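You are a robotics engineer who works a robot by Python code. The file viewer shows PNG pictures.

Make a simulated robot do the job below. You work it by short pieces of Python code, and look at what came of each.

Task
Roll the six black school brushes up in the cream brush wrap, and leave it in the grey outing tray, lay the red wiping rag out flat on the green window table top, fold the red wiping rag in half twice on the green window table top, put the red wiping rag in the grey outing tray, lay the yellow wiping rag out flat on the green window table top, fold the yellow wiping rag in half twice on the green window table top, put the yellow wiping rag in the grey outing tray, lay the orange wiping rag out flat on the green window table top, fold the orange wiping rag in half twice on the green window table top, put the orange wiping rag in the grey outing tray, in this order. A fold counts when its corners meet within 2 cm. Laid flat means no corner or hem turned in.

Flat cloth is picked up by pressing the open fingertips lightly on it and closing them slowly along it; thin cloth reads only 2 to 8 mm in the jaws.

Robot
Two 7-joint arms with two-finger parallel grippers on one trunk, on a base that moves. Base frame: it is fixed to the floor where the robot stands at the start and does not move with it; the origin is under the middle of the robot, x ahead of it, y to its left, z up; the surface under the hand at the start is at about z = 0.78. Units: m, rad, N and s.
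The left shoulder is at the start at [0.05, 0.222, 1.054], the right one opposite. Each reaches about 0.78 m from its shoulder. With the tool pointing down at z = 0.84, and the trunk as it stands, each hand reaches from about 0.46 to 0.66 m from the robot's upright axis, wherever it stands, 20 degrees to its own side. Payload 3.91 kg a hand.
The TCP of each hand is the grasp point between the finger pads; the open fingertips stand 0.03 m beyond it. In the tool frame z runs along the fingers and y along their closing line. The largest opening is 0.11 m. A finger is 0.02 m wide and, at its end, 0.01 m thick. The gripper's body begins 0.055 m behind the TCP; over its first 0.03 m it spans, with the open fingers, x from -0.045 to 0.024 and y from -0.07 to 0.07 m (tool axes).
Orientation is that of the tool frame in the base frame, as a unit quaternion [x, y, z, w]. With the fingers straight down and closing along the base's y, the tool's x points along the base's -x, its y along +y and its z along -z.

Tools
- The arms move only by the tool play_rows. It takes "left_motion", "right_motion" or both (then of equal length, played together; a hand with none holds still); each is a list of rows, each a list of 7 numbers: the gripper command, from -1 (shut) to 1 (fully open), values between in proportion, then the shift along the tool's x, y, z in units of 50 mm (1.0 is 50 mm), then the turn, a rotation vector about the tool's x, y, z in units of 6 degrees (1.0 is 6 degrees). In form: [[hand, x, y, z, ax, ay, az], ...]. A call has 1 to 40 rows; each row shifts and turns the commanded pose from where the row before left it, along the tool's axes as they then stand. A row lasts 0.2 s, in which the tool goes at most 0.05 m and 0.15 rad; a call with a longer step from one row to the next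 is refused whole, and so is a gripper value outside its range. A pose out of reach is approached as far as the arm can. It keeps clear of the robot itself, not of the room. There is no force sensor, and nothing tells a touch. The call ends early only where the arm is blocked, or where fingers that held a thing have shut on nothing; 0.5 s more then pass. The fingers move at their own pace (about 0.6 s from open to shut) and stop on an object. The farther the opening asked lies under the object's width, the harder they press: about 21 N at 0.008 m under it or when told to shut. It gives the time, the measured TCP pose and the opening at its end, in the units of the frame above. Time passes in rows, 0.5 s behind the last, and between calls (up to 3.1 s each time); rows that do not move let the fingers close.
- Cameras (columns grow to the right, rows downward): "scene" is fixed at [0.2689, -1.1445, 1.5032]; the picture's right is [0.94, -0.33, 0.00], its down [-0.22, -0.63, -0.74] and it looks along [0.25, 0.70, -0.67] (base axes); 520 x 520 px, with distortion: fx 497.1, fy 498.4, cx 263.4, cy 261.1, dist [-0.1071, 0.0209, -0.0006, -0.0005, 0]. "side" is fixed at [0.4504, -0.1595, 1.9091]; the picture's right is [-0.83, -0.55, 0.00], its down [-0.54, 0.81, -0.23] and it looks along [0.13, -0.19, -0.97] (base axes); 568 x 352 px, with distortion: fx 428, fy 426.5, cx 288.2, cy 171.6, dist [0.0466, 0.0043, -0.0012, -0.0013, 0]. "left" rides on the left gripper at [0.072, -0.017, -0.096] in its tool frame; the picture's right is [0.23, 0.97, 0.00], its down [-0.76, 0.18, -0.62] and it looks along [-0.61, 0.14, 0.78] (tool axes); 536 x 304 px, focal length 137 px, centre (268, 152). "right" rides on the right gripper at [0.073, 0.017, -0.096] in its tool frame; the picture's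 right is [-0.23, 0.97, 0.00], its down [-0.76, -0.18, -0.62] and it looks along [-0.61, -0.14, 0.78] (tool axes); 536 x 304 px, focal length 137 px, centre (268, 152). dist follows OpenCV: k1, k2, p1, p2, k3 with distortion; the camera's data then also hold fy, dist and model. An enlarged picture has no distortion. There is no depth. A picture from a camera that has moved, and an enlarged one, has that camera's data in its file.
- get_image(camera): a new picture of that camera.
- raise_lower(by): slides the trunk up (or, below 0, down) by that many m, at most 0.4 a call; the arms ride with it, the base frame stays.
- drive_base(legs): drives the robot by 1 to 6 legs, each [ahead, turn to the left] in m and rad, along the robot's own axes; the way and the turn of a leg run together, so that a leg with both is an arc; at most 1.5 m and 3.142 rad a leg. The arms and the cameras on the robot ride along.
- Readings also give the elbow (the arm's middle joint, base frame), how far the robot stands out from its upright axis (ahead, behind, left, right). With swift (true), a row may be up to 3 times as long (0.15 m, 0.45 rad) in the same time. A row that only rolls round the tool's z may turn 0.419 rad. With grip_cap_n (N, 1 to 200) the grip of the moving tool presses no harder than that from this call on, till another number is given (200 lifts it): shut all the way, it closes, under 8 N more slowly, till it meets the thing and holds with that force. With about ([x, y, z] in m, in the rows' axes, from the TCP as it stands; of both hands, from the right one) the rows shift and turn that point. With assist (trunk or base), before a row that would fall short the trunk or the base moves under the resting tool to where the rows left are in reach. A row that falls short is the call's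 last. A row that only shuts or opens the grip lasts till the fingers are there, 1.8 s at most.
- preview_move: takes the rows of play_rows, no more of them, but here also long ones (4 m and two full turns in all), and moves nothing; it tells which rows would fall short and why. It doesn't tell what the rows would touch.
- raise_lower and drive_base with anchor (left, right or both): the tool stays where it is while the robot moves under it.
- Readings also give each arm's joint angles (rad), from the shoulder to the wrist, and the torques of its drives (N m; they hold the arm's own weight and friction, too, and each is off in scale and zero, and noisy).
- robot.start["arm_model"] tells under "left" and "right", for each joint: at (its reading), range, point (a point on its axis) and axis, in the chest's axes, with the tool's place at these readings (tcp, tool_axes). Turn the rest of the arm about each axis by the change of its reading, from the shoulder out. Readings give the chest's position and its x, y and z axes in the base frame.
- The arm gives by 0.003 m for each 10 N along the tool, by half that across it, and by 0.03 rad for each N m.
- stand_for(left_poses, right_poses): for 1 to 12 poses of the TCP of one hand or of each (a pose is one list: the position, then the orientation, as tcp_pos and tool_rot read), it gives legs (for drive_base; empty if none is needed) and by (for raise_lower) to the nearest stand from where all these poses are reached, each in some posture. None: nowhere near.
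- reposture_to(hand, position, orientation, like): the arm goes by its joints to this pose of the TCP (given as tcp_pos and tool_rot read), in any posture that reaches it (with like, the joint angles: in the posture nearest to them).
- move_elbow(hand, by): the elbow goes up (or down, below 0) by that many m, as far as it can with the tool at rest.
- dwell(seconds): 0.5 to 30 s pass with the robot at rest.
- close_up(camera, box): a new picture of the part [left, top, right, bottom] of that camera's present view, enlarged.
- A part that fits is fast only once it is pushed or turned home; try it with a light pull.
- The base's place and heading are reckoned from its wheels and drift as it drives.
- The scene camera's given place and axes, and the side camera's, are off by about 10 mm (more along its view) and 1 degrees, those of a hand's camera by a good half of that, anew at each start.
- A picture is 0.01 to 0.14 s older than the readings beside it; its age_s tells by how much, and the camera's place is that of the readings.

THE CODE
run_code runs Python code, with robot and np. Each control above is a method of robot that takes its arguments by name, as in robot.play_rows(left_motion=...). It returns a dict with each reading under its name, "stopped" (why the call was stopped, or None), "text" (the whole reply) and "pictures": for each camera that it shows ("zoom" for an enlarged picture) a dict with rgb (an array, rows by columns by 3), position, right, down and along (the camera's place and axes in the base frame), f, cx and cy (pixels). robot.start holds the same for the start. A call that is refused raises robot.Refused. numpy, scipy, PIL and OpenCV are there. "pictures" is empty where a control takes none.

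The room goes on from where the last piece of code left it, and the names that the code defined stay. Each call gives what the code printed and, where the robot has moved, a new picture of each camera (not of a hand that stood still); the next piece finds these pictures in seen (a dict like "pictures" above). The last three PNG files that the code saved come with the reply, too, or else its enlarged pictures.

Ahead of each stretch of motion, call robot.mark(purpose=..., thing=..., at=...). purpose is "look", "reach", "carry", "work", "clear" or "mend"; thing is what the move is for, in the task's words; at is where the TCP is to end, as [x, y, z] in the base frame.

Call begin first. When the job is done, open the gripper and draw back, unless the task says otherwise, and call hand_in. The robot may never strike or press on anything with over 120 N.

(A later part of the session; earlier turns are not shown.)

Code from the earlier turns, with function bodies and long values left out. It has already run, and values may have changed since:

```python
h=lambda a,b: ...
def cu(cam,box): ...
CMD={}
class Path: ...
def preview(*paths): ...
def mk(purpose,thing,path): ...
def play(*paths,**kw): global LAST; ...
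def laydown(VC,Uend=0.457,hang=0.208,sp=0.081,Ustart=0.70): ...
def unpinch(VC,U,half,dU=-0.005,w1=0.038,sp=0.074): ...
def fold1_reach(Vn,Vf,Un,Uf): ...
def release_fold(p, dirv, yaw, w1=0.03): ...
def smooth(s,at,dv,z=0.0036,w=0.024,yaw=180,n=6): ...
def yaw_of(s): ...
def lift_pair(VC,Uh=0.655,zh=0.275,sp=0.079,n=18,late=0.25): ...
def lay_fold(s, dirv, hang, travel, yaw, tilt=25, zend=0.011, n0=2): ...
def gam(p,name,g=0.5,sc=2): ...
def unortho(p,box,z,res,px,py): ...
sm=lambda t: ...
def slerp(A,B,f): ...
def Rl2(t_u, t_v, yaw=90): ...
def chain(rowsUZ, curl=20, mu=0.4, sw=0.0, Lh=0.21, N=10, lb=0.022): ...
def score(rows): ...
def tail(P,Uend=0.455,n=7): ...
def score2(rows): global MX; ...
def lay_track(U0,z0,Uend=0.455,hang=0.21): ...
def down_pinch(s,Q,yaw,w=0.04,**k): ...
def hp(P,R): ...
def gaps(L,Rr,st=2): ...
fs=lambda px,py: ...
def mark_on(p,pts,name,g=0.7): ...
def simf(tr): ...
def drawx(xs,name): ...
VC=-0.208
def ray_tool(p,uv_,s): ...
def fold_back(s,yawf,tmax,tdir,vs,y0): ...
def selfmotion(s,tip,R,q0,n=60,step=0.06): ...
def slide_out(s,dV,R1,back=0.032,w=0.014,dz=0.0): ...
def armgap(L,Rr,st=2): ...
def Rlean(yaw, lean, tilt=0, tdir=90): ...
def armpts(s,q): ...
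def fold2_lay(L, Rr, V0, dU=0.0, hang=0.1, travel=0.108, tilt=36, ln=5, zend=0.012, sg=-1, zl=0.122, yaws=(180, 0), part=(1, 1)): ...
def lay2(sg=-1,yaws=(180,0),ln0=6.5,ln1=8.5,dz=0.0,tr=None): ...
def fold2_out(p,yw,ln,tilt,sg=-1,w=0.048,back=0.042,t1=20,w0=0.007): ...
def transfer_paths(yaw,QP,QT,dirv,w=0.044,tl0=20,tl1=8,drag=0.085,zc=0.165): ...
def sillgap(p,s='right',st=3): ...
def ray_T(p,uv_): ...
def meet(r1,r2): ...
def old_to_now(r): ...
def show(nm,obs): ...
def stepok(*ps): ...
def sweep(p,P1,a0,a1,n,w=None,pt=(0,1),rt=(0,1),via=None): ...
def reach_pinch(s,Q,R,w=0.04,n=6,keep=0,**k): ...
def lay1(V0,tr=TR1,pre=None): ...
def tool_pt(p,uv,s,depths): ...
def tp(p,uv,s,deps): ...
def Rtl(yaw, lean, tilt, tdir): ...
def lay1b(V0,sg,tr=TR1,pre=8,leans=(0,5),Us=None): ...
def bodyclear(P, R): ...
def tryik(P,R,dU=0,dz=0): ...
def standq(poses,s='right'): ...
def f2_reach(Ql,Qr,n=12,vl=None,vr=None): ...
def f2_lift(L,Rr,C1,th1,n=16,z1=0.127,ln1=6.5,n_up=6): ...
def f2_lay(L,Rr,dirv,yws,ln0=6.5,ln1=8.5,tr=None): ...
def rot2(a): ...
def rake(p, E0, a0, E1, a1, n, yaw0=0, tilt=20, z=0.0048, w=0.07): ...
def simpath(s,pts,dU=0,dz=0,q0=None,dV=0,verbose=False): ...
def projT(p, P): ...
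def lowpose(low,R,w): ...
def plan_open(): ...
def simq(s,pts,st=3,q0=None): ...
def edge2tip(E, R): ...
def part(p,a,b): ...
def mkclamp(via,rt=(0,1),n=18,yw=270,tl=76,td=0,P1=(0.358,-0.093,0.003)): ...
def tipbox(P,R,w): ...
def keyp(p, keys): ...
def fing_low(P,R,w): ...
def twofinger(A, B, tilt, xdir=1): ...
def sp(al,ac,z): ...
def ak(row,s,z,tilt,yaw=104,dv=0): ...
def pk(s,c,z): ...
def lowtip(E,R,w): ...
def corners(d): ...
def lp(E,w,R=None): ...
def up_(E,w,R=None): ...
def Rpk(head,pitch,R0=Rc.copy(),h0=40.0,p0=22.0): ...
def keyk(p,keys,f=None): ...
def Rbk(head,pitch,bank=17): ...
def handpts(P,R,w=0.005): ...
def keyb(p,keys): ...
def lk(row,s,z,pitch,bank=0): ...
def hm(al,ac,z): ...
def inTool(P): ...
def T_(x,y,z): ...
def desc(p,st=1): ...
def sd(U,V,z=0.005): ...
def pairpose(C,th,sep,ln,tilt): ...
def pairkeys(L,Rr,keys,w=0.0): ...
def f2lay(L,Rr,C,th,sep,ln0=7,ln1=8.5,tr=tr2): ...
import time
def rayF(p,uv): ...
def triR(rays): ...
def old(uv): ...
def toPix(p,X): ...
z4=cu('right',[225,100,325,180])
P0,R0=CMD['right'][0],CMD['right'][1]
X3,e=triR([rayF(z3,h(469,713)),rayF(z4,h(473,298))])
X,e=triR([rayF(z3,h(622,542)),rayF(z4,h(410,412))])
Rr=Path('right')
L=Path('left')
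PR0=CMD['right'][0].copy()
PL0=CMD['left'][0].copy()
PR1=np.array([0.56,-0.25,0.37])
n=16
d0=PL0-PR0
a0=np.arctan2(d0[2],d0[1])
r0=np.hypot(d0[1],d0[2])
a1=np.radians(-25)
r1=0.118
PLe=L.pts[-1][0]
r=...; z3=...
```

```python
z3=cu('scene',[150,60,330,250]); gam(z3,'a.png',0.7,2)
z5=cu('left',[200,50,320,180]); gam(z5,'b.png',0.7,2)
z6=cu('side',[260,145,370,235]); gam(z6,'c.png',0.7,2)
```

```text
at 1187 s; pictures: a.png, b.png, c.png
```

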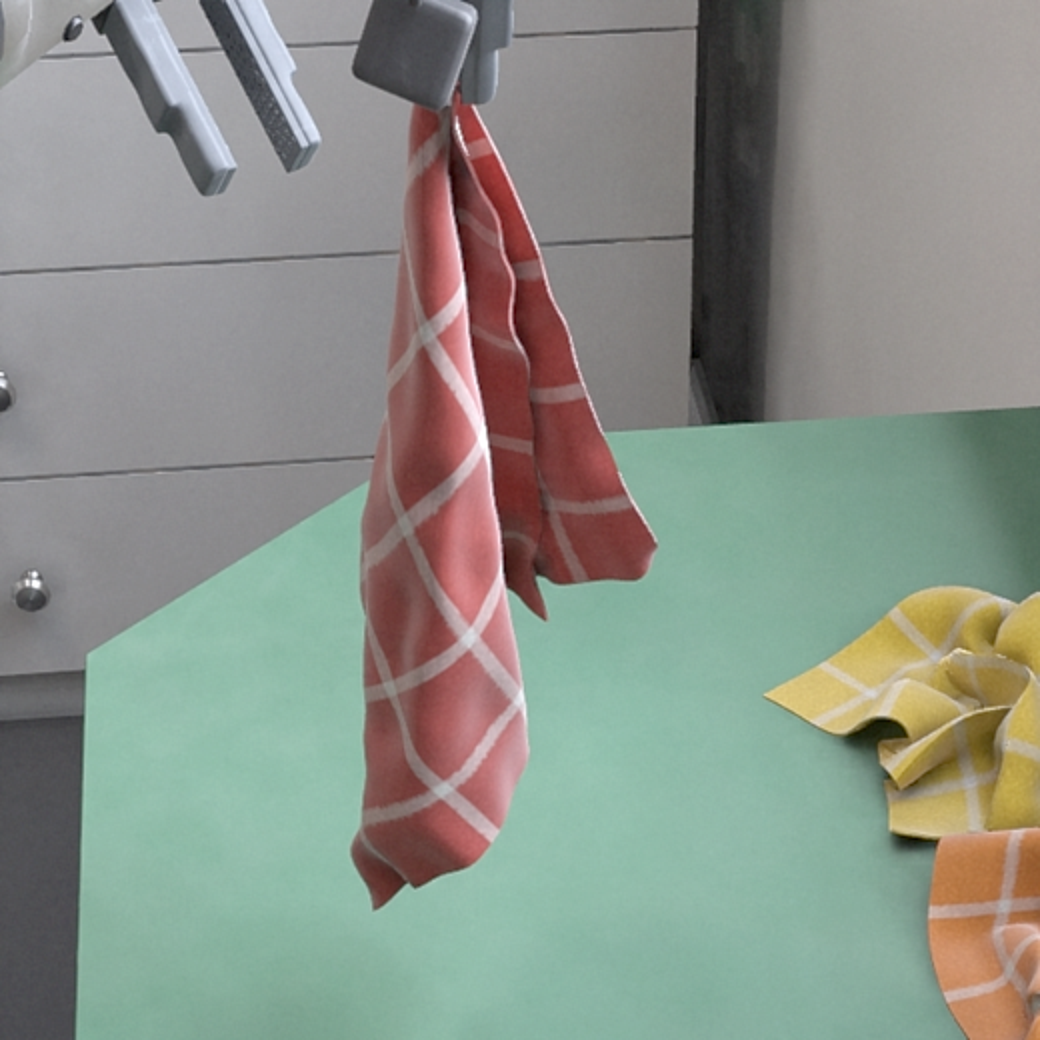

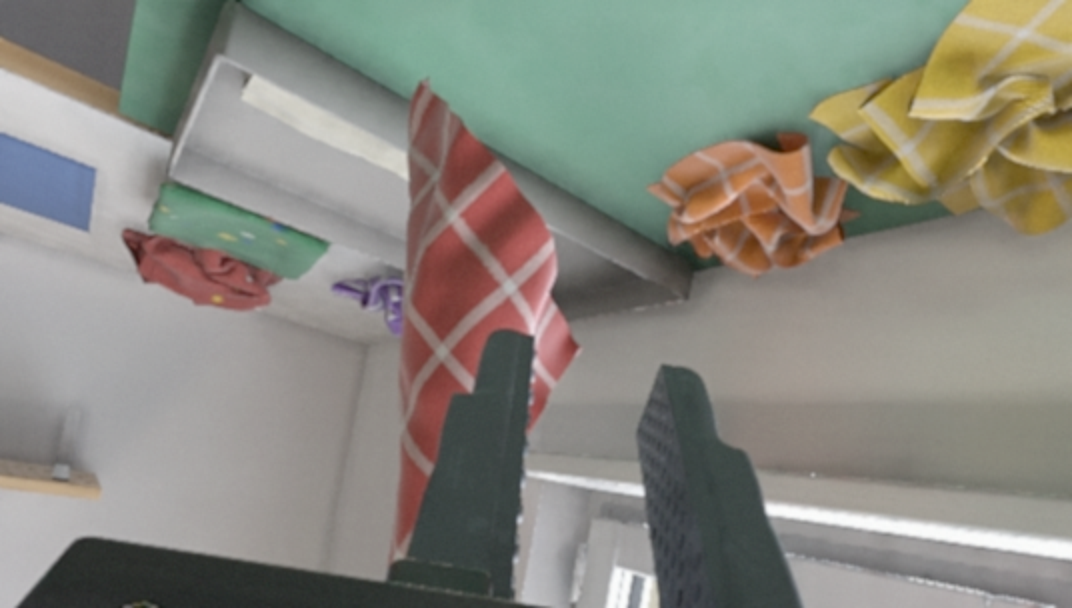

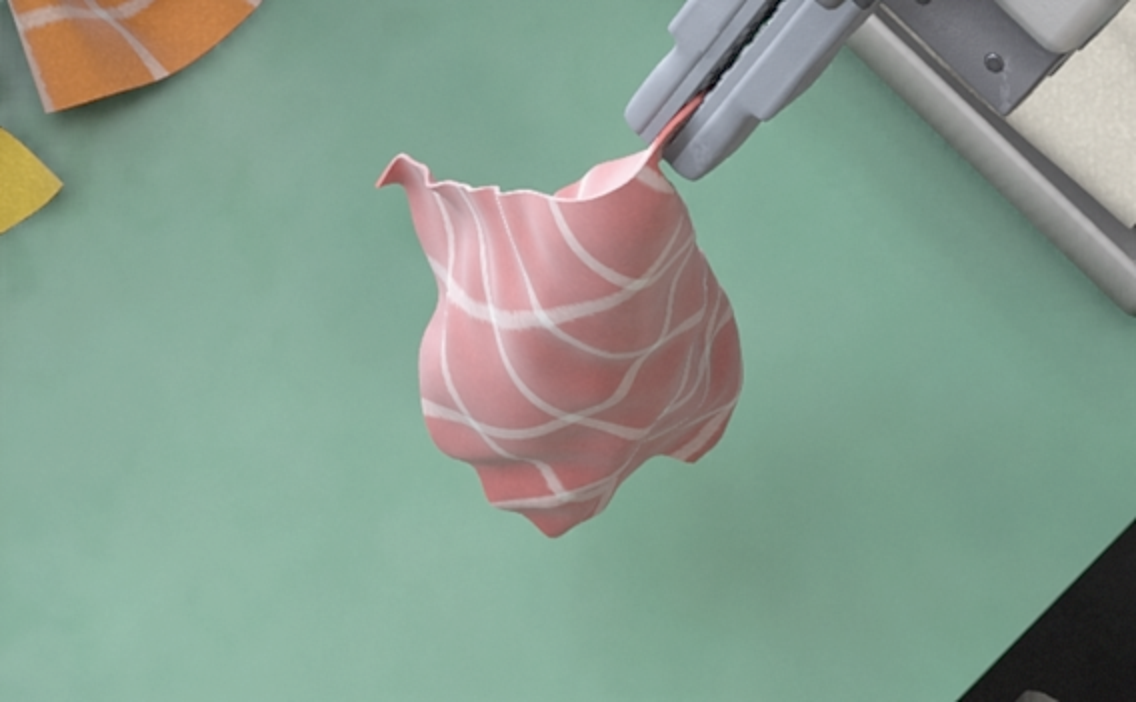

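```python
z3o=z3
z3=cu('scene',[150,60,330,250]); gam(z3,'a.png',0.7,2)
z4=cu('right',[190,0,330,150]); gam(z4,'b.png',0.7,2)
z6=cu('side',[260,145,370,235]); gam(z6,'c.png',0.7,2)
z5=cu('left',[200,50,320,180])
print(np.abs(z3['rgb'].astype(float)-z3o['rgb']).mean())
```

```text
4.93307815581854
at 1190 s; pictures: a.png, b.png, c.png
```

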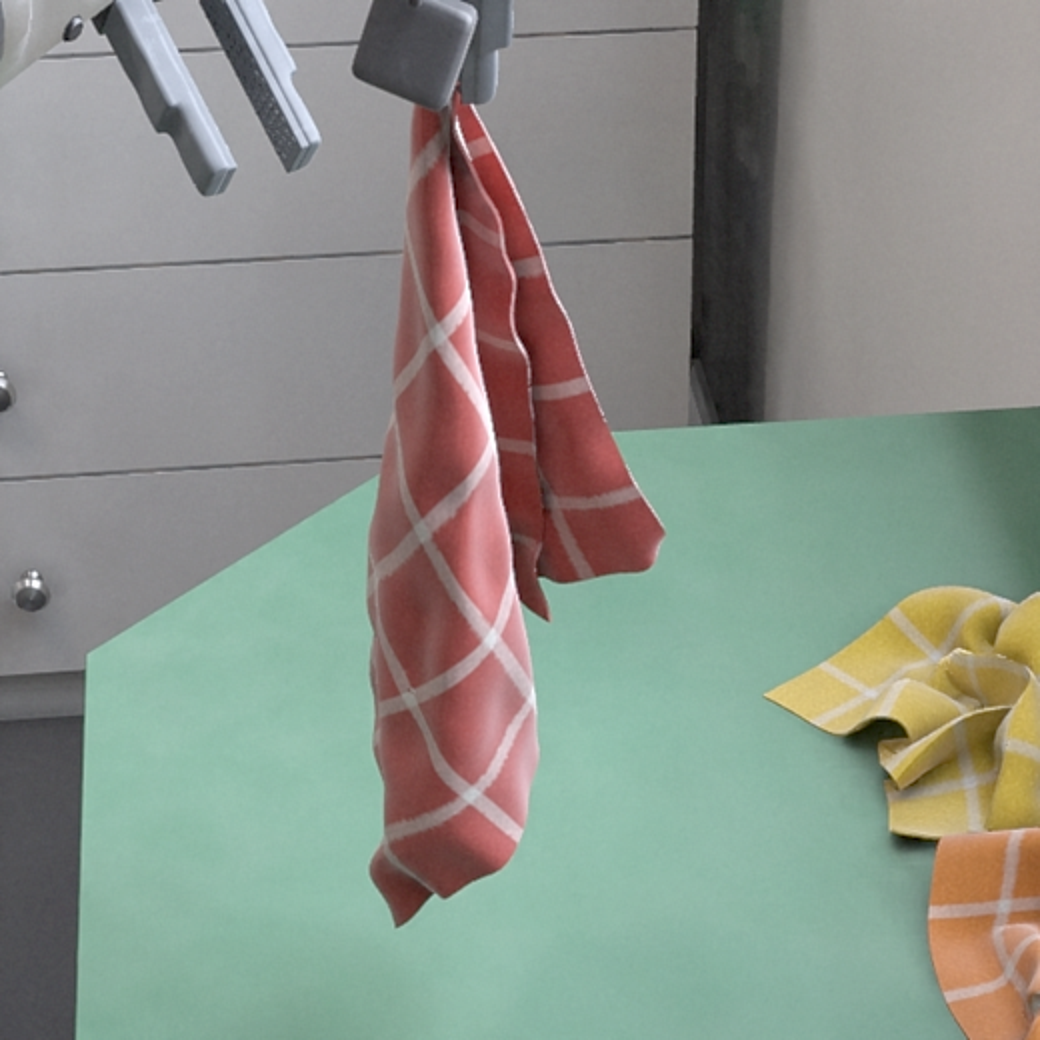

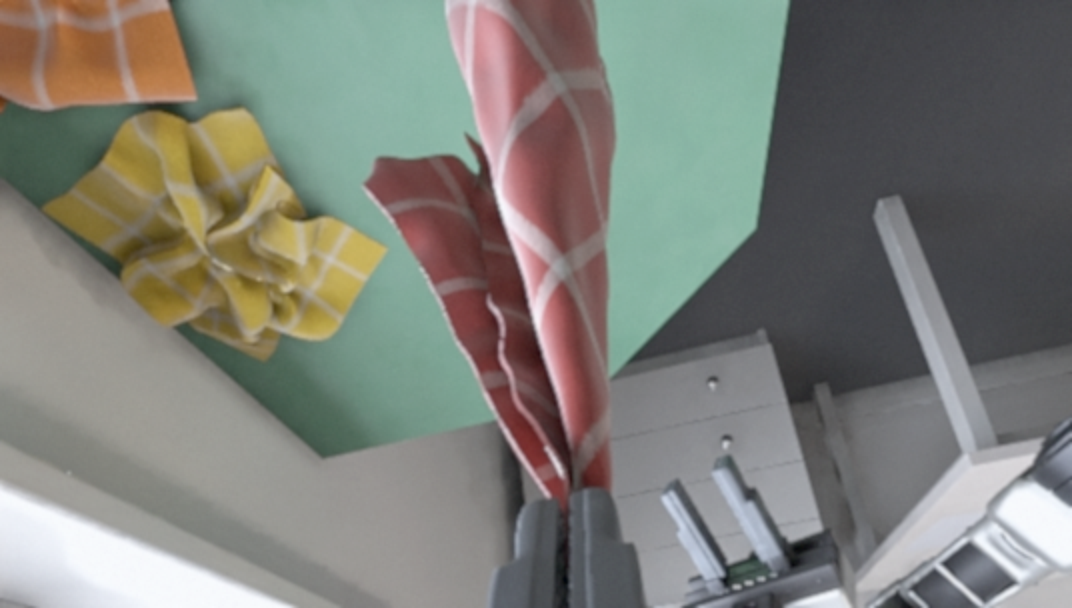

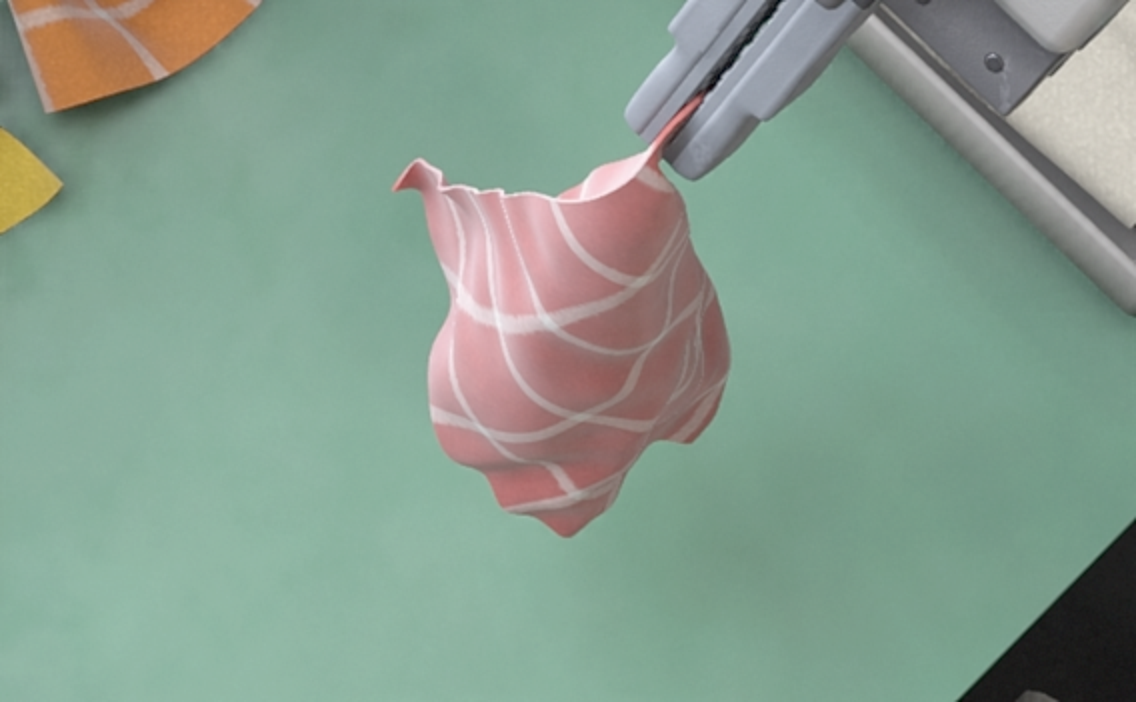

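```python
C2,e=triR([rayF(z3,h(665,535)),rayF(z4,h(362,185)),rayF(z6,h(395,190))]); print('c2',C2,e)
for nm,a,b in [('ear base',(648,570),(378,158)),('hem stripe1',(637,490),(383,208)),('hem stripe2',(585,383),(437,290)),('side stripe1',(587,575),(437,157)),('c4',(548,620),(467,133))]:
    print(nm,triR([rayF(z3,h(*a)),rayF(z4,h(*b))]))
import io,contextlib
def feas(s,P,R,n=14,via=None):
    p=Path(s).to(np.array(P),R,None,n=n,via=via)
    bad,Q=simpath(s,p.pts); return len(bad)==0,np.round(Q[-1],2)
t0=time.time()
for P in [(0.48,-0.25,0.35),(0.46,-0.33,0.35)]:
  for yaw,lean,tilt,td in [(-30,35,0,90),(-30,15,0,90),(0,15,0,90),(0,0,0,90),(0,0,15,90),(0,0,20,0),(30,0,15,60),(30,0,25,60)]:
    print(P,yaw,lean,tilt,td,feas('right',P,Rlean(yaw,lean,tilt,td)))
print(time.time()-t0)
```

```text
c2 [ 0.6288 -0.2275  0.1889] [np.float64(0.0029910122033687567), np.float64(0.003003631719439339), np.float64(0.003691695899225374)]
ear base (array([ 0.6226, -0.2326,  0.1801]), [np.float64(0.0015776001306163584), np.float64(0.0015776001306162283)])
hem stripe1 (array([ 0.6183, -0.2376,  0.2159]), [np.float64(0.001105114466918456), np.float64(0.0011051144669184754)])
hem stripe2 (array([ 0.6016, -0.2301,  0.2535]), [np.float64(0.0009096127258672992), np.float64(0.0009096127258674433)])
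side stripe1 (array([ 0.6013, -0.2223,  0.1732]), [np.float64(0.0020771429154652116), np.float64(0.00207714291546513)])
c4 (array([ 0.5885, -0.2138,  0.1498]), [np.float64(0.0012251798278489262), np.float64(0.0012251798278490181)])
(0.48, -0.25, 0.35) -30 35 0 90 (True, array([ 2.28,  0.42, -1.76,  1.35, -0.33,  1.82,  1.63]))
(0.48, -0.25, 0.35) -30 15 0 90 (True, array([ 2.45,  0.37, -1.79,  1.45, -0.51,  1.77,  1.66]))
(0.48, -0.25, 0.35) 0 15 0 90 (True, array([ 2.36,  0.29, -1.69,  1.36, -0.59,  1.93,  1.21]))
(0.48, -0.25, 0.35) 0 0 0 90 (True, array([ 2.48,  0.35, -1.7 ,  1.55, -0.72,  1.78,  1.24]))
(0.48, -0.25, 0.35) 0 0 15 90 (True, array([ 2.45,  0.53, -1.67,  1.67, -0.68,  1.58,  1.23]))
(0.48, -0.25, 0.35) 0 0 20 0 (True, array([ 2.65,  0.41, -1.72,  1.81, -0.89,  1.57,  1.35]))
(0.48, -0.25, 0.35) 30 0 15 60 (True, array([ 2.43,  0.54, -1.57,  1.75, -0.82,  1.59,  0.8 ]))
(0.48, -0.25, 0.35) 30 0 25 60 (True, array([ 2.44,  0.66, -1.57,  1.89, -0.85,  1.42,  0.81]))
(0.46, -0.33, 0.35) -30 35 0 90 (True, array([ 2.33,  0.66, -1.79,  1.52, -0.34,  1.9 ,  1.6 ]))
(0.46, -0.33, 0.35) -30 15 0 90 (True, array([ 2.5 ,  0.62, -1.82,  1.63, -0.53,  1.84,  1.62]))
(0.46, -0.33, 0.35) 0 15 0 90 (True, array([ 2.43,  0.54, -1.73,  1.58, -0.58,  1.97,  1.17]))
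(0.46, -0.33, 0.35) 0 0 0 90 (True, array([ 2.53,  0.61, -1.7 ,  1.74, -0.72,  1.84,  1.2 ]))
(0.46, -0.33, 0.35) 0 0 15 90 (True, array([ 2.5 ,  0.78, -1.68,  1.81, -0.67,  1.68,  1.17]))
(0.46, -0.33, 0.35) 0 0 20 0 (True, array([ 2.69,  0.68, -1.72,  1.98, -0.89,  1.66,  1.29]))
(0.46, -0.33, 0.35) 30 0 15 60 (True, array([ 2.47,  0.8 , -1.57,  1.89, -0.79,  1.68,  0.73]))
(0.46, -0.33, 0.35) 30 0 25 60 (True, array([ 2.49,  0.93, -1.57,  2.  , -0.81,  1.54,  0.71]))
0.48601579666137695
at 1190 s; pictures: none, as the robot has not moved
```

```python
for P in [(0.50,-0.17,0.12),(0.48,-0.25,0.12),(0.55,-0.15,0.12)]:
  for hd in [-90,-110,-130,-150,-170]:
    print(P,hd,[ (t,)+feas('left',P,Rlean(hd+180,t),n=16) for t in (50,65)])
```

```text
(0.5, -0.17, 0.12) -90 [(50, True, array([ 1.71,  1.  , -1.77,  2.2 ,  2.06, -0.68, -0.63])), (65, True, array([ 1.5 ,  1.09, -1.71,  2.18,  2.38, -0.54, -1.09]))]
(0.5, -0.17, 0.12) -110 [(50, True, array([ 1.65,  0.87, -1.7 ,  1.96,  2.35, -0.97, -1.11])), (65, True, array([ 1.49,  0.92, -1.66,  1.9 ,  2.6 , -0.94, -1.42]))]
(0.5, -0.17, 0.12) -130 [(50, True, array([ 1.62,  0.69, -1.67,  1.71,  2.46, -1.28, -1.42])), (65, True, array([ 1.5 ,  0.71, -1.66,  1.61,  2.66, -1.33, -1.6 ]))]
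(0.5, -0.17, 0.12) -150 [(50, True, array([ 1.61,  0.5 , -1.67,  1.48,  2.49, -1.58, -1.67])), (65, True, array([ 1.5 ,  0.47, -1.66,  1.33,  2.65, -1.68, -1.77]))]
(0.5, -0.17, 0.12) -170 [(50, True, array([ 1.61,  0.3 , -1.67,  1.28,  2.44, -1.84, -1.91])), (65, True, array([ 1.57,  0.22, -1.79,  1.07,  2.66, -1.97, -2.01]))]
(0.48, -0.25, 0.12) -90 [(50, True, array([ 1.75,  0.72, -1.8 ,  2.21,  1.76, -0.54, -0.19])), (65, True, array([ 1.54,  0.84, -1.76,  2.22,  1.93, -0.33, -0.56]))]
(0.48, -0.25, 0.12) -110 [(50, True, array([ 1.63,  0.65, -1.67,  1.97,  2.22, -0.82, -0.88])), (65, True, array([ 1.43,  0.73, -1.6 ,  1.94,  2.44, -0.76, -1.2 ]))]
(0.48, -0.25, 0.12) -130 [(50, True, array([ 1.59,  0.5 , -1.63,  1.71,  2.4 , -1.15, -1.26])), (65, True, array([ 1.45,  0.53, -1.6 ,  1.64,  2.59, -1.16, -1.47]))]
(0.48, -0.25, 0.12) -150 [(50, True, array([ 1.59,  0.3 , -1.63,  1.45,  2.47, -1.47, -1.55])), (65, True, array([ 1.47,  0.29, -1.62,  1.32,  2.63, -1.55, -1.67]))]
(0.48, -0.25, 0.12) -170 [(50, True, array([ 1.59,  0.09, -1.64,  1.19,  2.46, -1.76, -1.81])), (65, True, array([ 1.49,  0.03, -1.64,  0.99,  2.6 , -1.91, -1.87]))]
(0.55, -0.15, 0.12) -90 [(50, True, array([ 1.67,  0.97, -1.73,  1.99,  2.2 , -0.79, -0.84])), (65, True, array([ 1.48,  1.05, -1.66,  1.97,  2.5 , -0.68, -1.23]))]
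(0.55, -0.15, 0.12) -110 [(50, True, array([ 1.63,  0.82, -1.68,  1.74,  2.41, -1.1 , -1.25])), (65, True, array([ 1.48,  0.86, -1.64,  1.66,  2.65, -1.1 , -1.5 ]))]
(0.55, -0.15, 0.12) -130 [(50, True, array([ 1.61,  0.63, -1.66,  1.47,  2.48, -1.43, -1.54])), (65, True, array([ 1.5 ,  0.63, -1.65,  1.34,  2.68, -1.5 , -1.68]))]
(0.55, -0.15, 0.12) -150 [(50, True, array([ 1.61,  0.42, -1.67,  1.21,  2.48, -1.73, -1.8 ])), (65, True, array([ 1.5 ,  0.37, -1.66,  1.01,  2.64, -1.87, -1.87]))]
(0.55, -0.15, 0.12) -170 [(50, True, array([ 1.65,  0.21, -1.77,  0.98,  2.46, -1.97, -2.1 ])), (65, False, array([ 1.69,  0.16, -2.09,  0.93,  2.82, -1.97, -2.23]))]
at 1190 s; pictures: none, as the robot has not moved
```

```python
Rr=Path('right').to(np.array([0.48,-0.26,0.36]),Rlean(-25,31),0.0,n=16)
L=Path('left').to(np.array([0.54,-0.135,0.215]),Rlean(45,63),0.027,n=16,via=[np.array([0.52,-0.07,0.235])])
print(stepok(L,Rr)); armgap(L,Rr,4); r=preview(L,Rr); print(r['text'][:200])
if r['text'].count('every row')>=1 and 'short' not in r['text']:
    mk('reach','red wiping rag',L); r=play(L,Rr)
```

```text
max step 0.093 0.009
True
(0, 272, (0.34)) (4, 273, (0.33)) (8, 238, (0.32)) (12, 201, (0.3)) (16, 173, (0.3))
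[ 1.67  0.63 -1.58  1.35  2.74 -1.66 -1.55] [ 2.31  0.39 -1.75  1.32 -0.37  1.9   1.56]
16 rows: every row is in reach
every row is in reach
left tip [ 0.5387 -0.1341  0.2164] err mm [-1.3  0.9  1.4] rot err [0.  0.1 0.2] w 0.0267 q [ 1.52  0.62 -1.34  1.36  2.6  -1.72 -1.43] tq [12.88, 0.64, 5.42, 0.55]
right tip [ 0.4795 -0.2603  0.3588] err mm [-0.5 -0.3 -1.2] rot err [-0.1 -0.2  0.1] w 0.0019 q [ 2.31  0.39 -1.75  1.32 -0.37  1.9   1.56] tq [11.81, 0.86, 4.89, -2.49]
at 1194 s; pictures: scene, right, left, side
```

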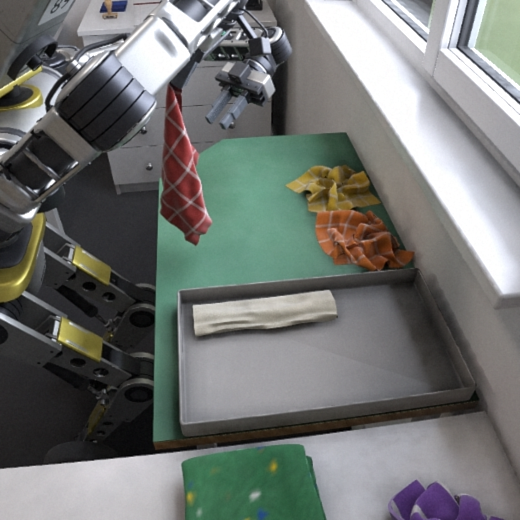

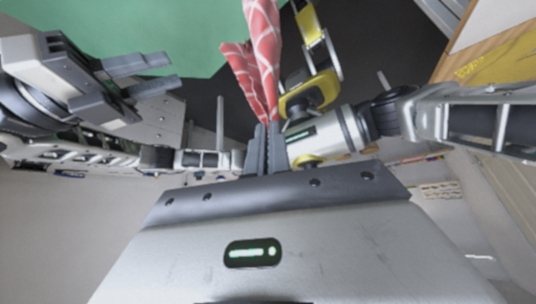

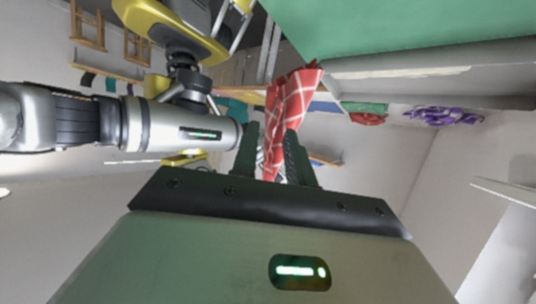

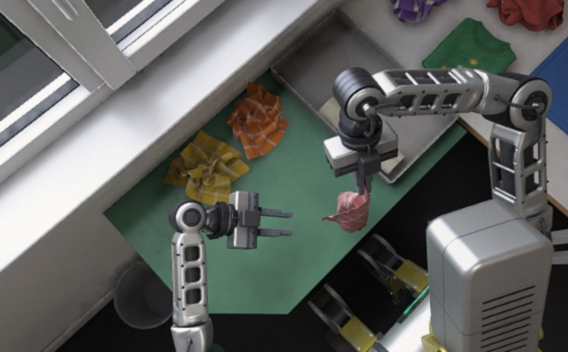

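```python
z3=cu('scene',[130,60,290,220]); gam(z3,'a.png',0.7,2)
z5=cu('left',[200,50,340,180]); gam(z5,'b.png',0.7,2)
z4=cu('right',[190,0,330,150]); gam(z4,'c.png',0.7,2)
z6=cu('side',[270,150,390,250])
```

```text
at 1194 s; pictures: a.png, b.png, c.png
```

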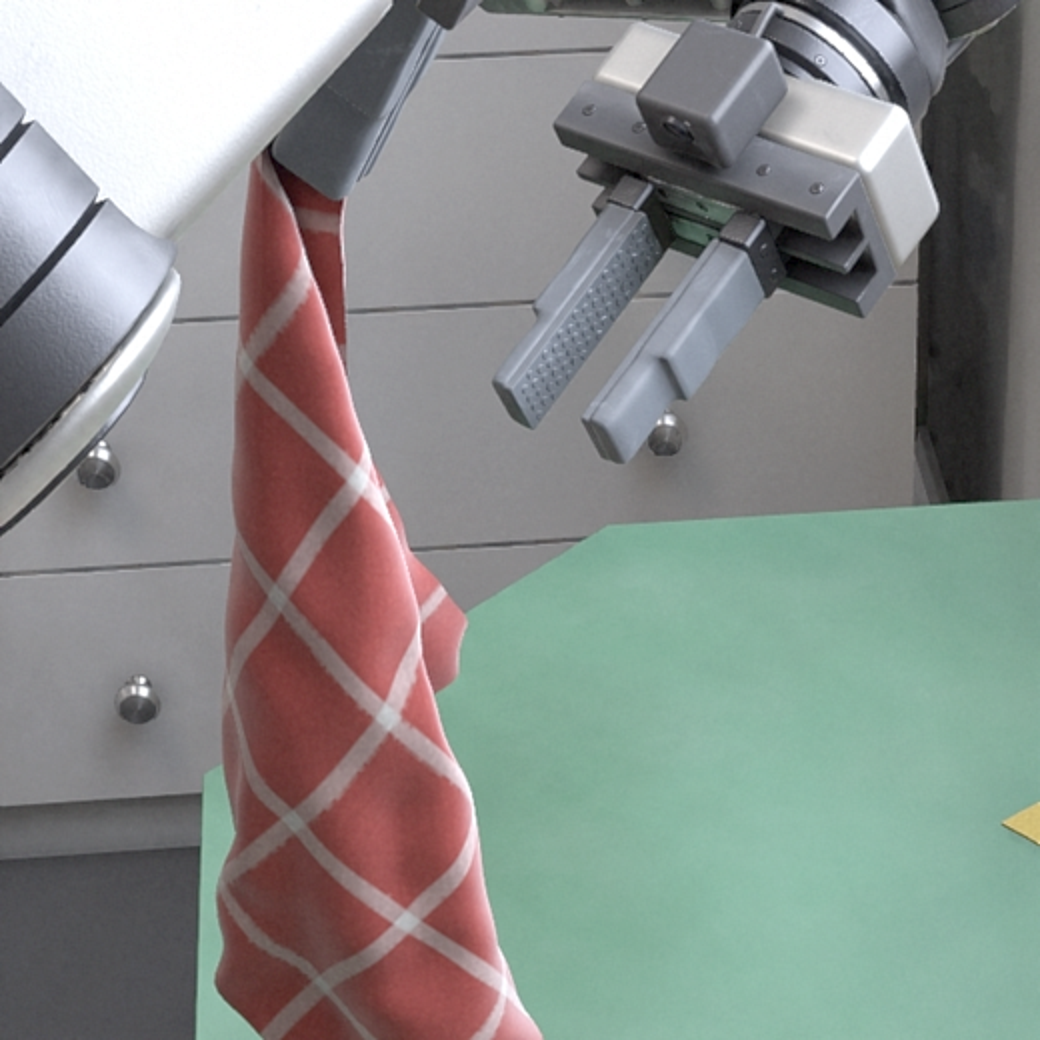

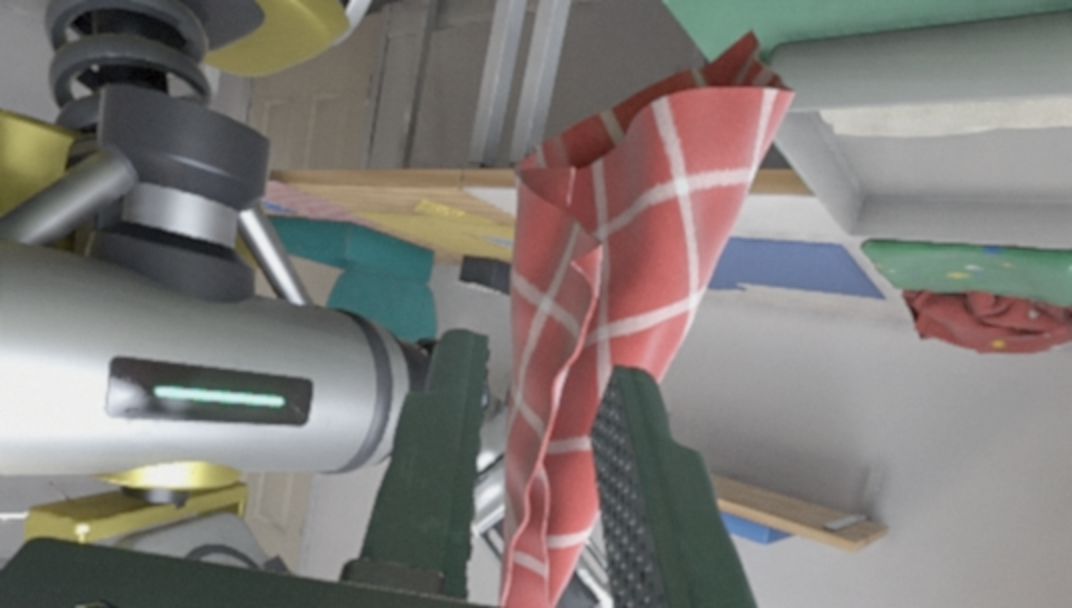

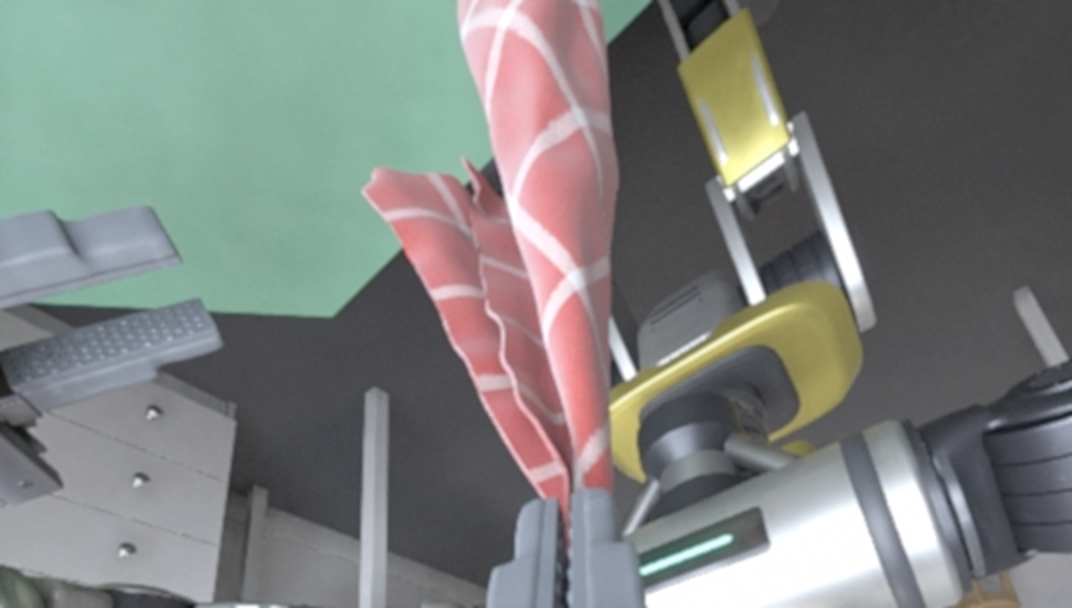

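```python
P0,R0=CMD['left'][0],CMD['left'][1]
for nm,a,b,c in [('tip',(573,264),(362,188),None),('side kink',(600,246),(378,168),(458,678)),('hem stripe1',(580,335),(383,214),(443,590)),('side stripe1',(578,222),(437,173),None),('hem stripe2',(543,432),(433,292),None),('c4',(573,168),(465,157),None)]:
    rays=[rayF(z5,h(*a)),rayF(z4,h(*b))]+([rayF(z3,h(*c))] if c else [])
    X,e=triR(rays); print(nm,np.round(X,4),np.round(e,4),np.round(inTool(X),4))
gam(z6,'a.png',0.7,2)
z7=cu('left',[255,80,305,150]); gam(z7,'b.png',0.7,2)
```

```text
tip [ 0.5   -0.19   0.177] [0.003 0.003] [0.0034 0.0106 0.0771]
side kink [ 0.5006 -0.1995  0.1691] [0.0015 0.0001 0.0016] [0.0075 0.0177 0.0863]
hem stripe1 [ 0.4992 -0.2011  0.1994] [0.0009 0.0009 0.0008] [-0.0204  0.0179  0.0745]
side stripe1 [ 0.4791 -0.2122  0.1592] [0.0005 0.0005] [0.0054 0.0115 0.1123]
hem stripe2 [ 0.4838 -0.2125  0.2368] [0.0003 0.0003] [-0.0623  0.015   0.0744]
c4 [ 0.4669 -0.2183  0.1383] [0.0006 0.0006] [0.0182 0.0072 0.1334]
at 1194 s; pictures: a.png, b.png
```

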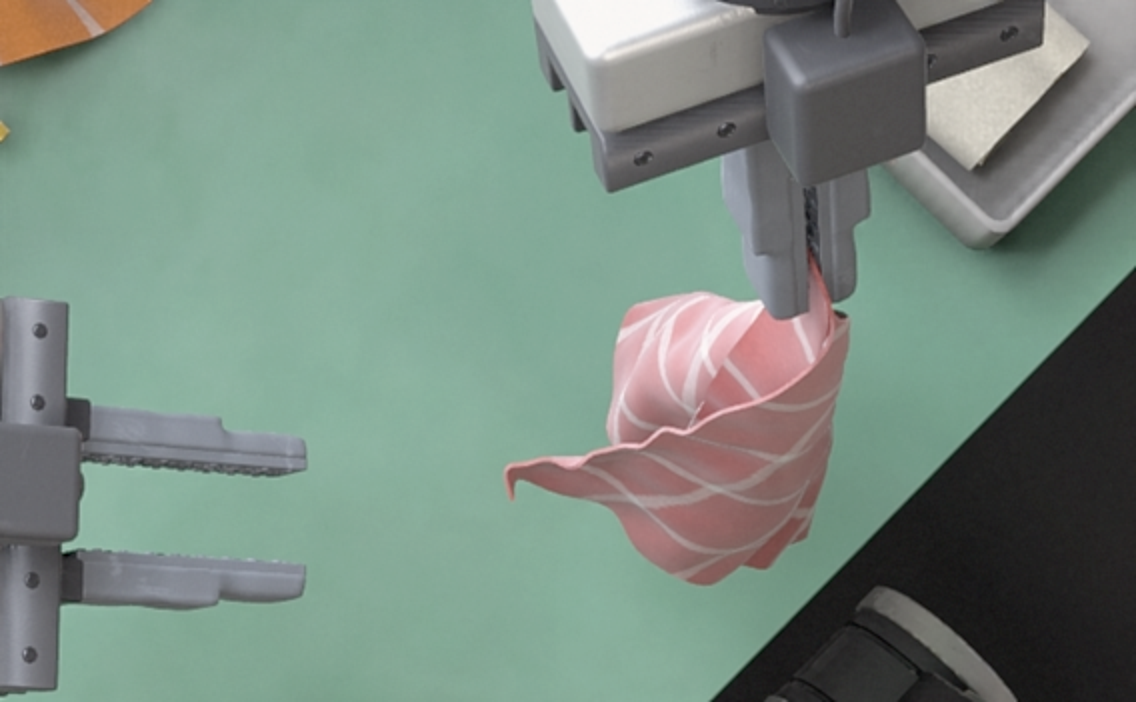

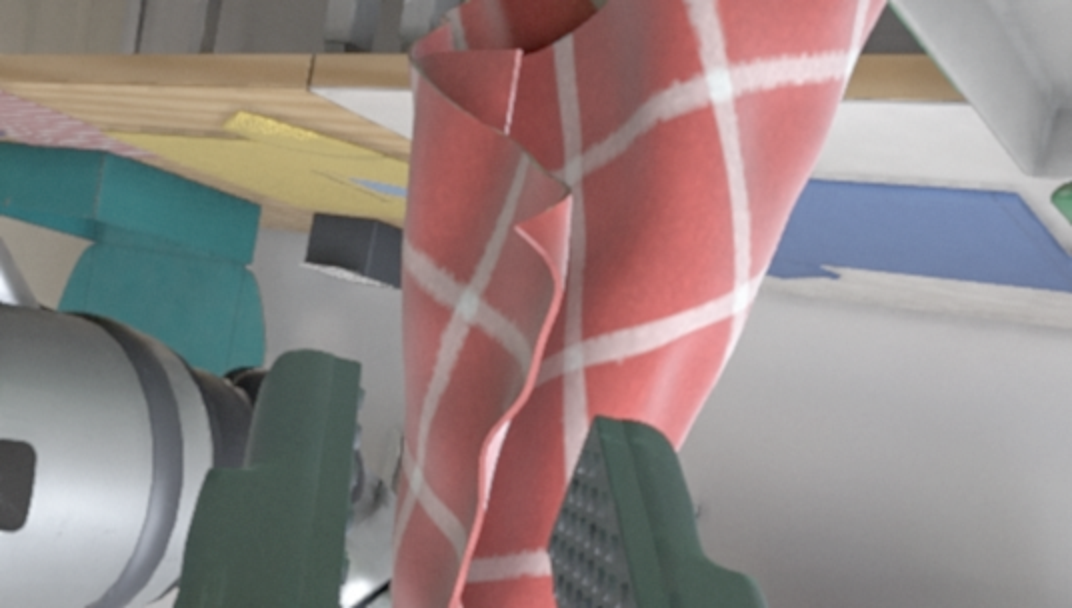

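```python
P0,R0=CMD['left'][0].copy(),CMD['left'][1].copy()
L=Path('left').to(T_(-0.024,0.0155,0.0955),None,0.024,n=7,via=[T_(-0.022,0.015,0.05)])
L.to(None,None,0.006,n=1).wait(3)
L.to(T_(-0.0045,0.016,0.0965),None,0.006,n=5)
print(stepok(L)); Rr=Path('right').wait(len(L.pts)-1); armgap(L,Rr,4); r=preview(L); print(r['text'][:200])
if r['text'].count('every row')>=1 and 'short' not in r['text']:
    mk('reach','red wiping rag',L); r=play(L)
    z3=cu('scene',[170,100,250,180]); gam(z3,'a.png',0.7,2)
    z5=cu('left',[235,100,305,180]); gam(z5,'b.png',0.6,2)
    z4=cu('right',[190,10,280,100]); gam(z4,'c.png',0.7,2)
```

```text
max step 0 0.019
True
(0, 173, (0.3)) (4, 148, (0.3)) (8, 142, (0.3)) (12, 145, (0.29)) (16, 160, (0.28))
[ 1.45  0.57 -1.38  1.59  2.54 -1.43 -1.36] [ 2.31  0.39 -1.75  1.32 -0.37  1.9   1.56]
16 rows: every row is in reach
every row is in reach
left tip [ 0.4871 -0.2076  0.1768] err mm [-2.   0.9  1.6] rot err [0.2 0.1 0. ] w 0.0056 q [ 1.41  0.56 -1.32  1.6   2.5  -1.45 -1.32] tq [11.91, 0.56, 5.9, 0.83]
at 1198 s; pictures: scene, left, side, a.png, b.png, c.png
```

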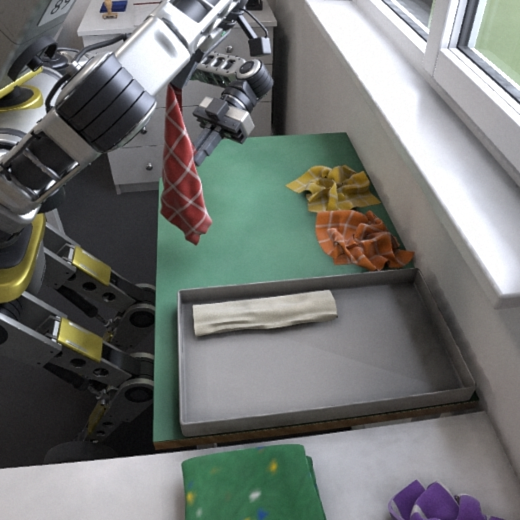

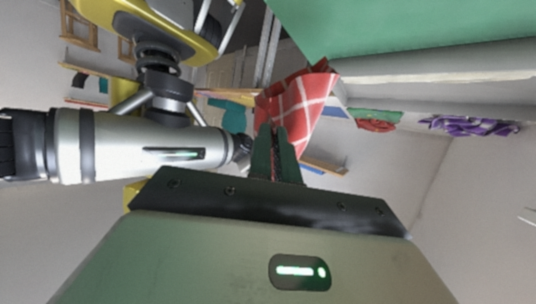

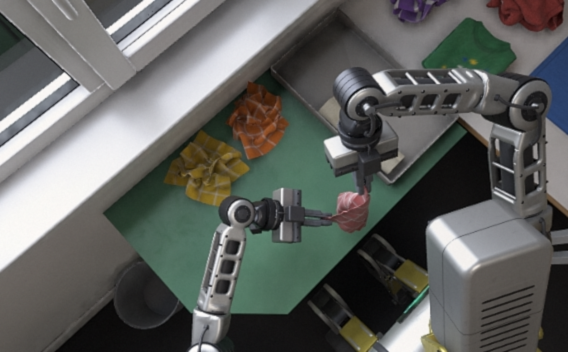

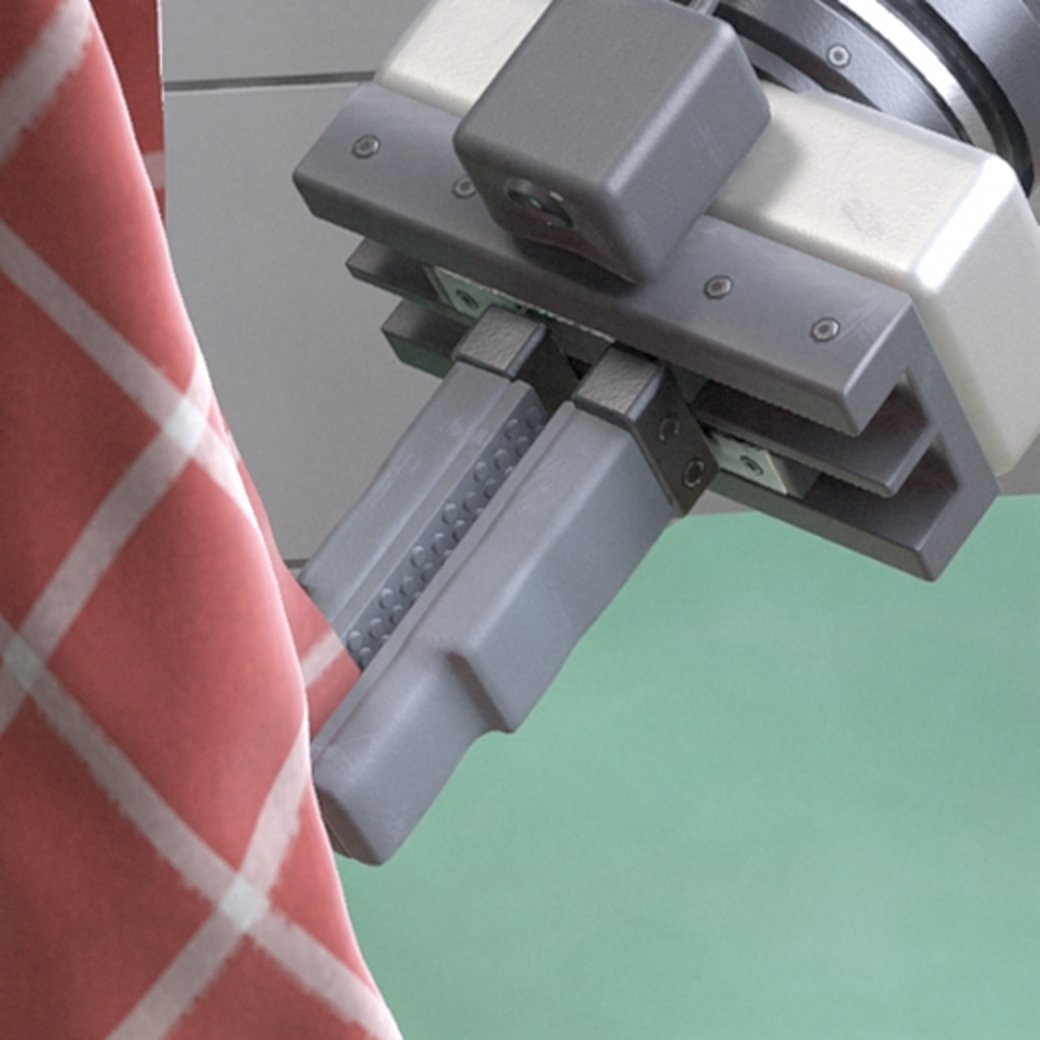

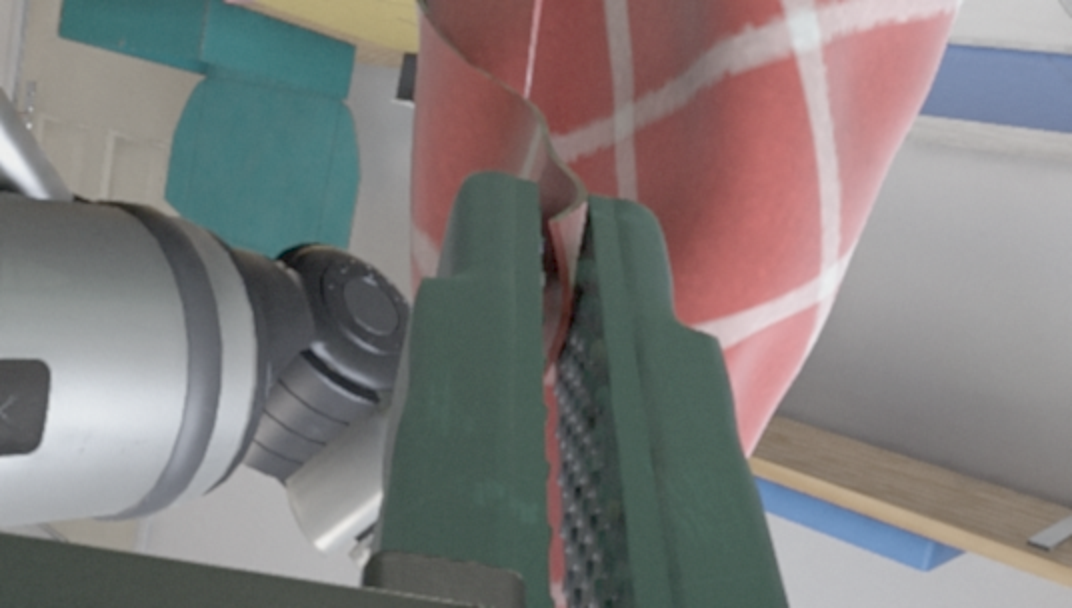

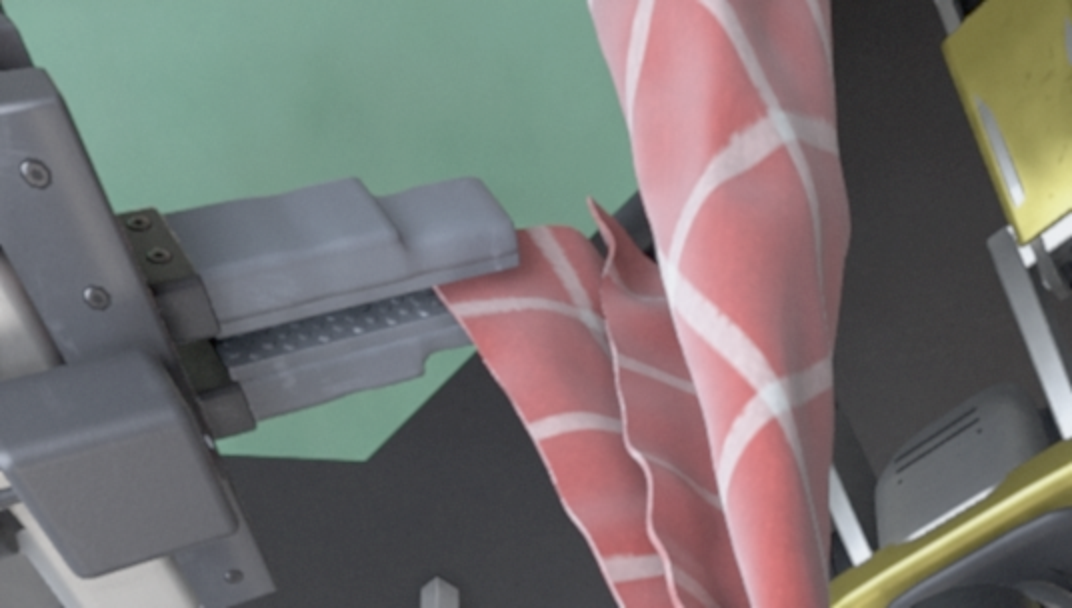

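```python
from scipy.spatial.transform import Rotation as Rn, Slerp
def slerpR(Ra,Rb,s):
    return (Rn.from_matrix(Ra)*Rn.from_rotvec(s*(Rn.from_matrix(Ra).inv()*Rn.from_matrix(Rb)).as_rotvec())).as_matrix()
L=Path('left').to(None,None,0.0,n=1).wait(1); Rr=Path('right').wait(2)
PR0,RR0=CMD['right'][0].copy(),CMD['right'][1].copy(); PL0,RL0=CMD['left'][0].copy(),CMD['left'][1].copy()
PR1=np.array([0.625,VC-0.106,0.295]); PL1=np.array([0.625,VC+0.106,0.295])
RR1=Rlean(-90,3,15,0); RL1=Rlean(90,3,15,0)
d0=PL0-PR0; d1=PL1-PR1; r0,r1=np.linalg.norm(d0),np.linalg.norm(d1)
ax=np.cross(d0,d1); ang=np.arctan2(np.linalg.norm(ax),d0@d1); ax/=np.linalg.norm(ax)
n=18
for i in range(1,n+1):
    t=i/n; s=t*t*(3-2*t)
    P=PR0+(PR1-PR0)*np.array([s,s,s*s])
    d=Rn.from_rotvec(ax*ang*s).apply(d0/r0)*(r0+(r1-r0)*s*s)
    Rr.add(P,slerpR(RR0,RR1,s),0.0); L.add(P+d,slerpR(RL0,RL1,s),0.0)
print(stepok(L,Rr)); armgap(L,Rr,2); r=preview(L,Rr); print(r['text'][:200])
for dz in (0,0.06,0.09,0.12):
  for tl in (30,45):
    out=[]
    for s,sg in (('left',1),('right',-1)):
        p=Path(s); p.pts=list((L if s=='left' else Rr).pts)
        p.to(np.array([0.475,VC+sg*0.106,0.009]),Rlean(90*sg,3,tl,0),None,n=14)
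        bad,Q=simpath(s,p.pts,dz=dz); out.append((len(bad),np.round(Q[-1],2)))
    print(dz,tl,out)
```

```text
max step 0.115 0.017
True
(0, 160, (0.28)) (2, 160, (0.28)) (4, 161, (0.29)) (6, 167, (0.3)) (8, 166, (0.32)) (10, 163, (0.35)) (12, 163, (0.36)) (14, 148, (0.38)) (16, 136, (0.37)) (18, 127, (0.38)) (20, 125, (0.38))
[ 2.13  0.5  -1.56  1.52  1.85 -1.7  -0.53] [ 2.55  0.41 -2.17  1.53 -0.87  1.35  2.42]
20 rows: every row is in reach
every row is in reach
0 30 [(4, array([ 1.62,  0.58, -1.96,  2.47,  0.81, -1.48,  0.42])), (7, array([ 0.74,  0.6 , -1.15,  2.47, -2.65,  1.93,  2.96]))]
0 45 [(6, array([ 1.46,  0.43, -2.09,  2.47,  0.4 , -1.75,  0.58])), (8, array([ 0.8 ,  0.63, -1.28,  2.47, -2.82,  1.84,  2.96]))]
0.06 30 [(0, array([ 1.49,  0.58, -2.12,  2.45,  0.54, -1.44,  0.5 ])), (5, array([ 0.61,  0.71, -1.26,  2.45, -2.82,  1.73,  2.96]))]
0.06 45 [(4, array([ 1.34,  0.5 , -2.24,  2.47,  0.14, -1.71,  0.61])), (9, array([ 0.74,  0.78, -1.33,  2.47, -2.82,  1.64,  2.96]))]
0.09 30 [(0, array([ 1.39,  0.57, -2.15,  2.38,  0.44, -1.42,  0.49])), (7, array([ 0.61,  0.74, -1.31,  2.38, -2.82,  1.62,  2.96]))]
0.09 45 [(0, array([ 1.3 ,  0.47, -2.3 ,  2.38,  0.07, -1.67,  0.65])), (9, array([ 0.73,  0.81, -1.37,  2.42, -2.82,  1.55,  2.96]))]
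0.12 30 [(0, array([ 1.3 ,  0.57, -2.17,  2.3 ,  0.35, -1.39,  0.49])), (8, array([ 0.61,  0.75, -1.35,  2.3 , -2.82,  1.53,  2.96]))]
0.12 45 [(0, array([ 1.21,  0.48, -2.31,  2.29, -0.01, -1.62,  0.64])), (8, array([ 0.73,  0.81, -1.41,  2.33, -2.82,  1.46,  2.96]))]
at 1198 s; pictures: scene, side
```

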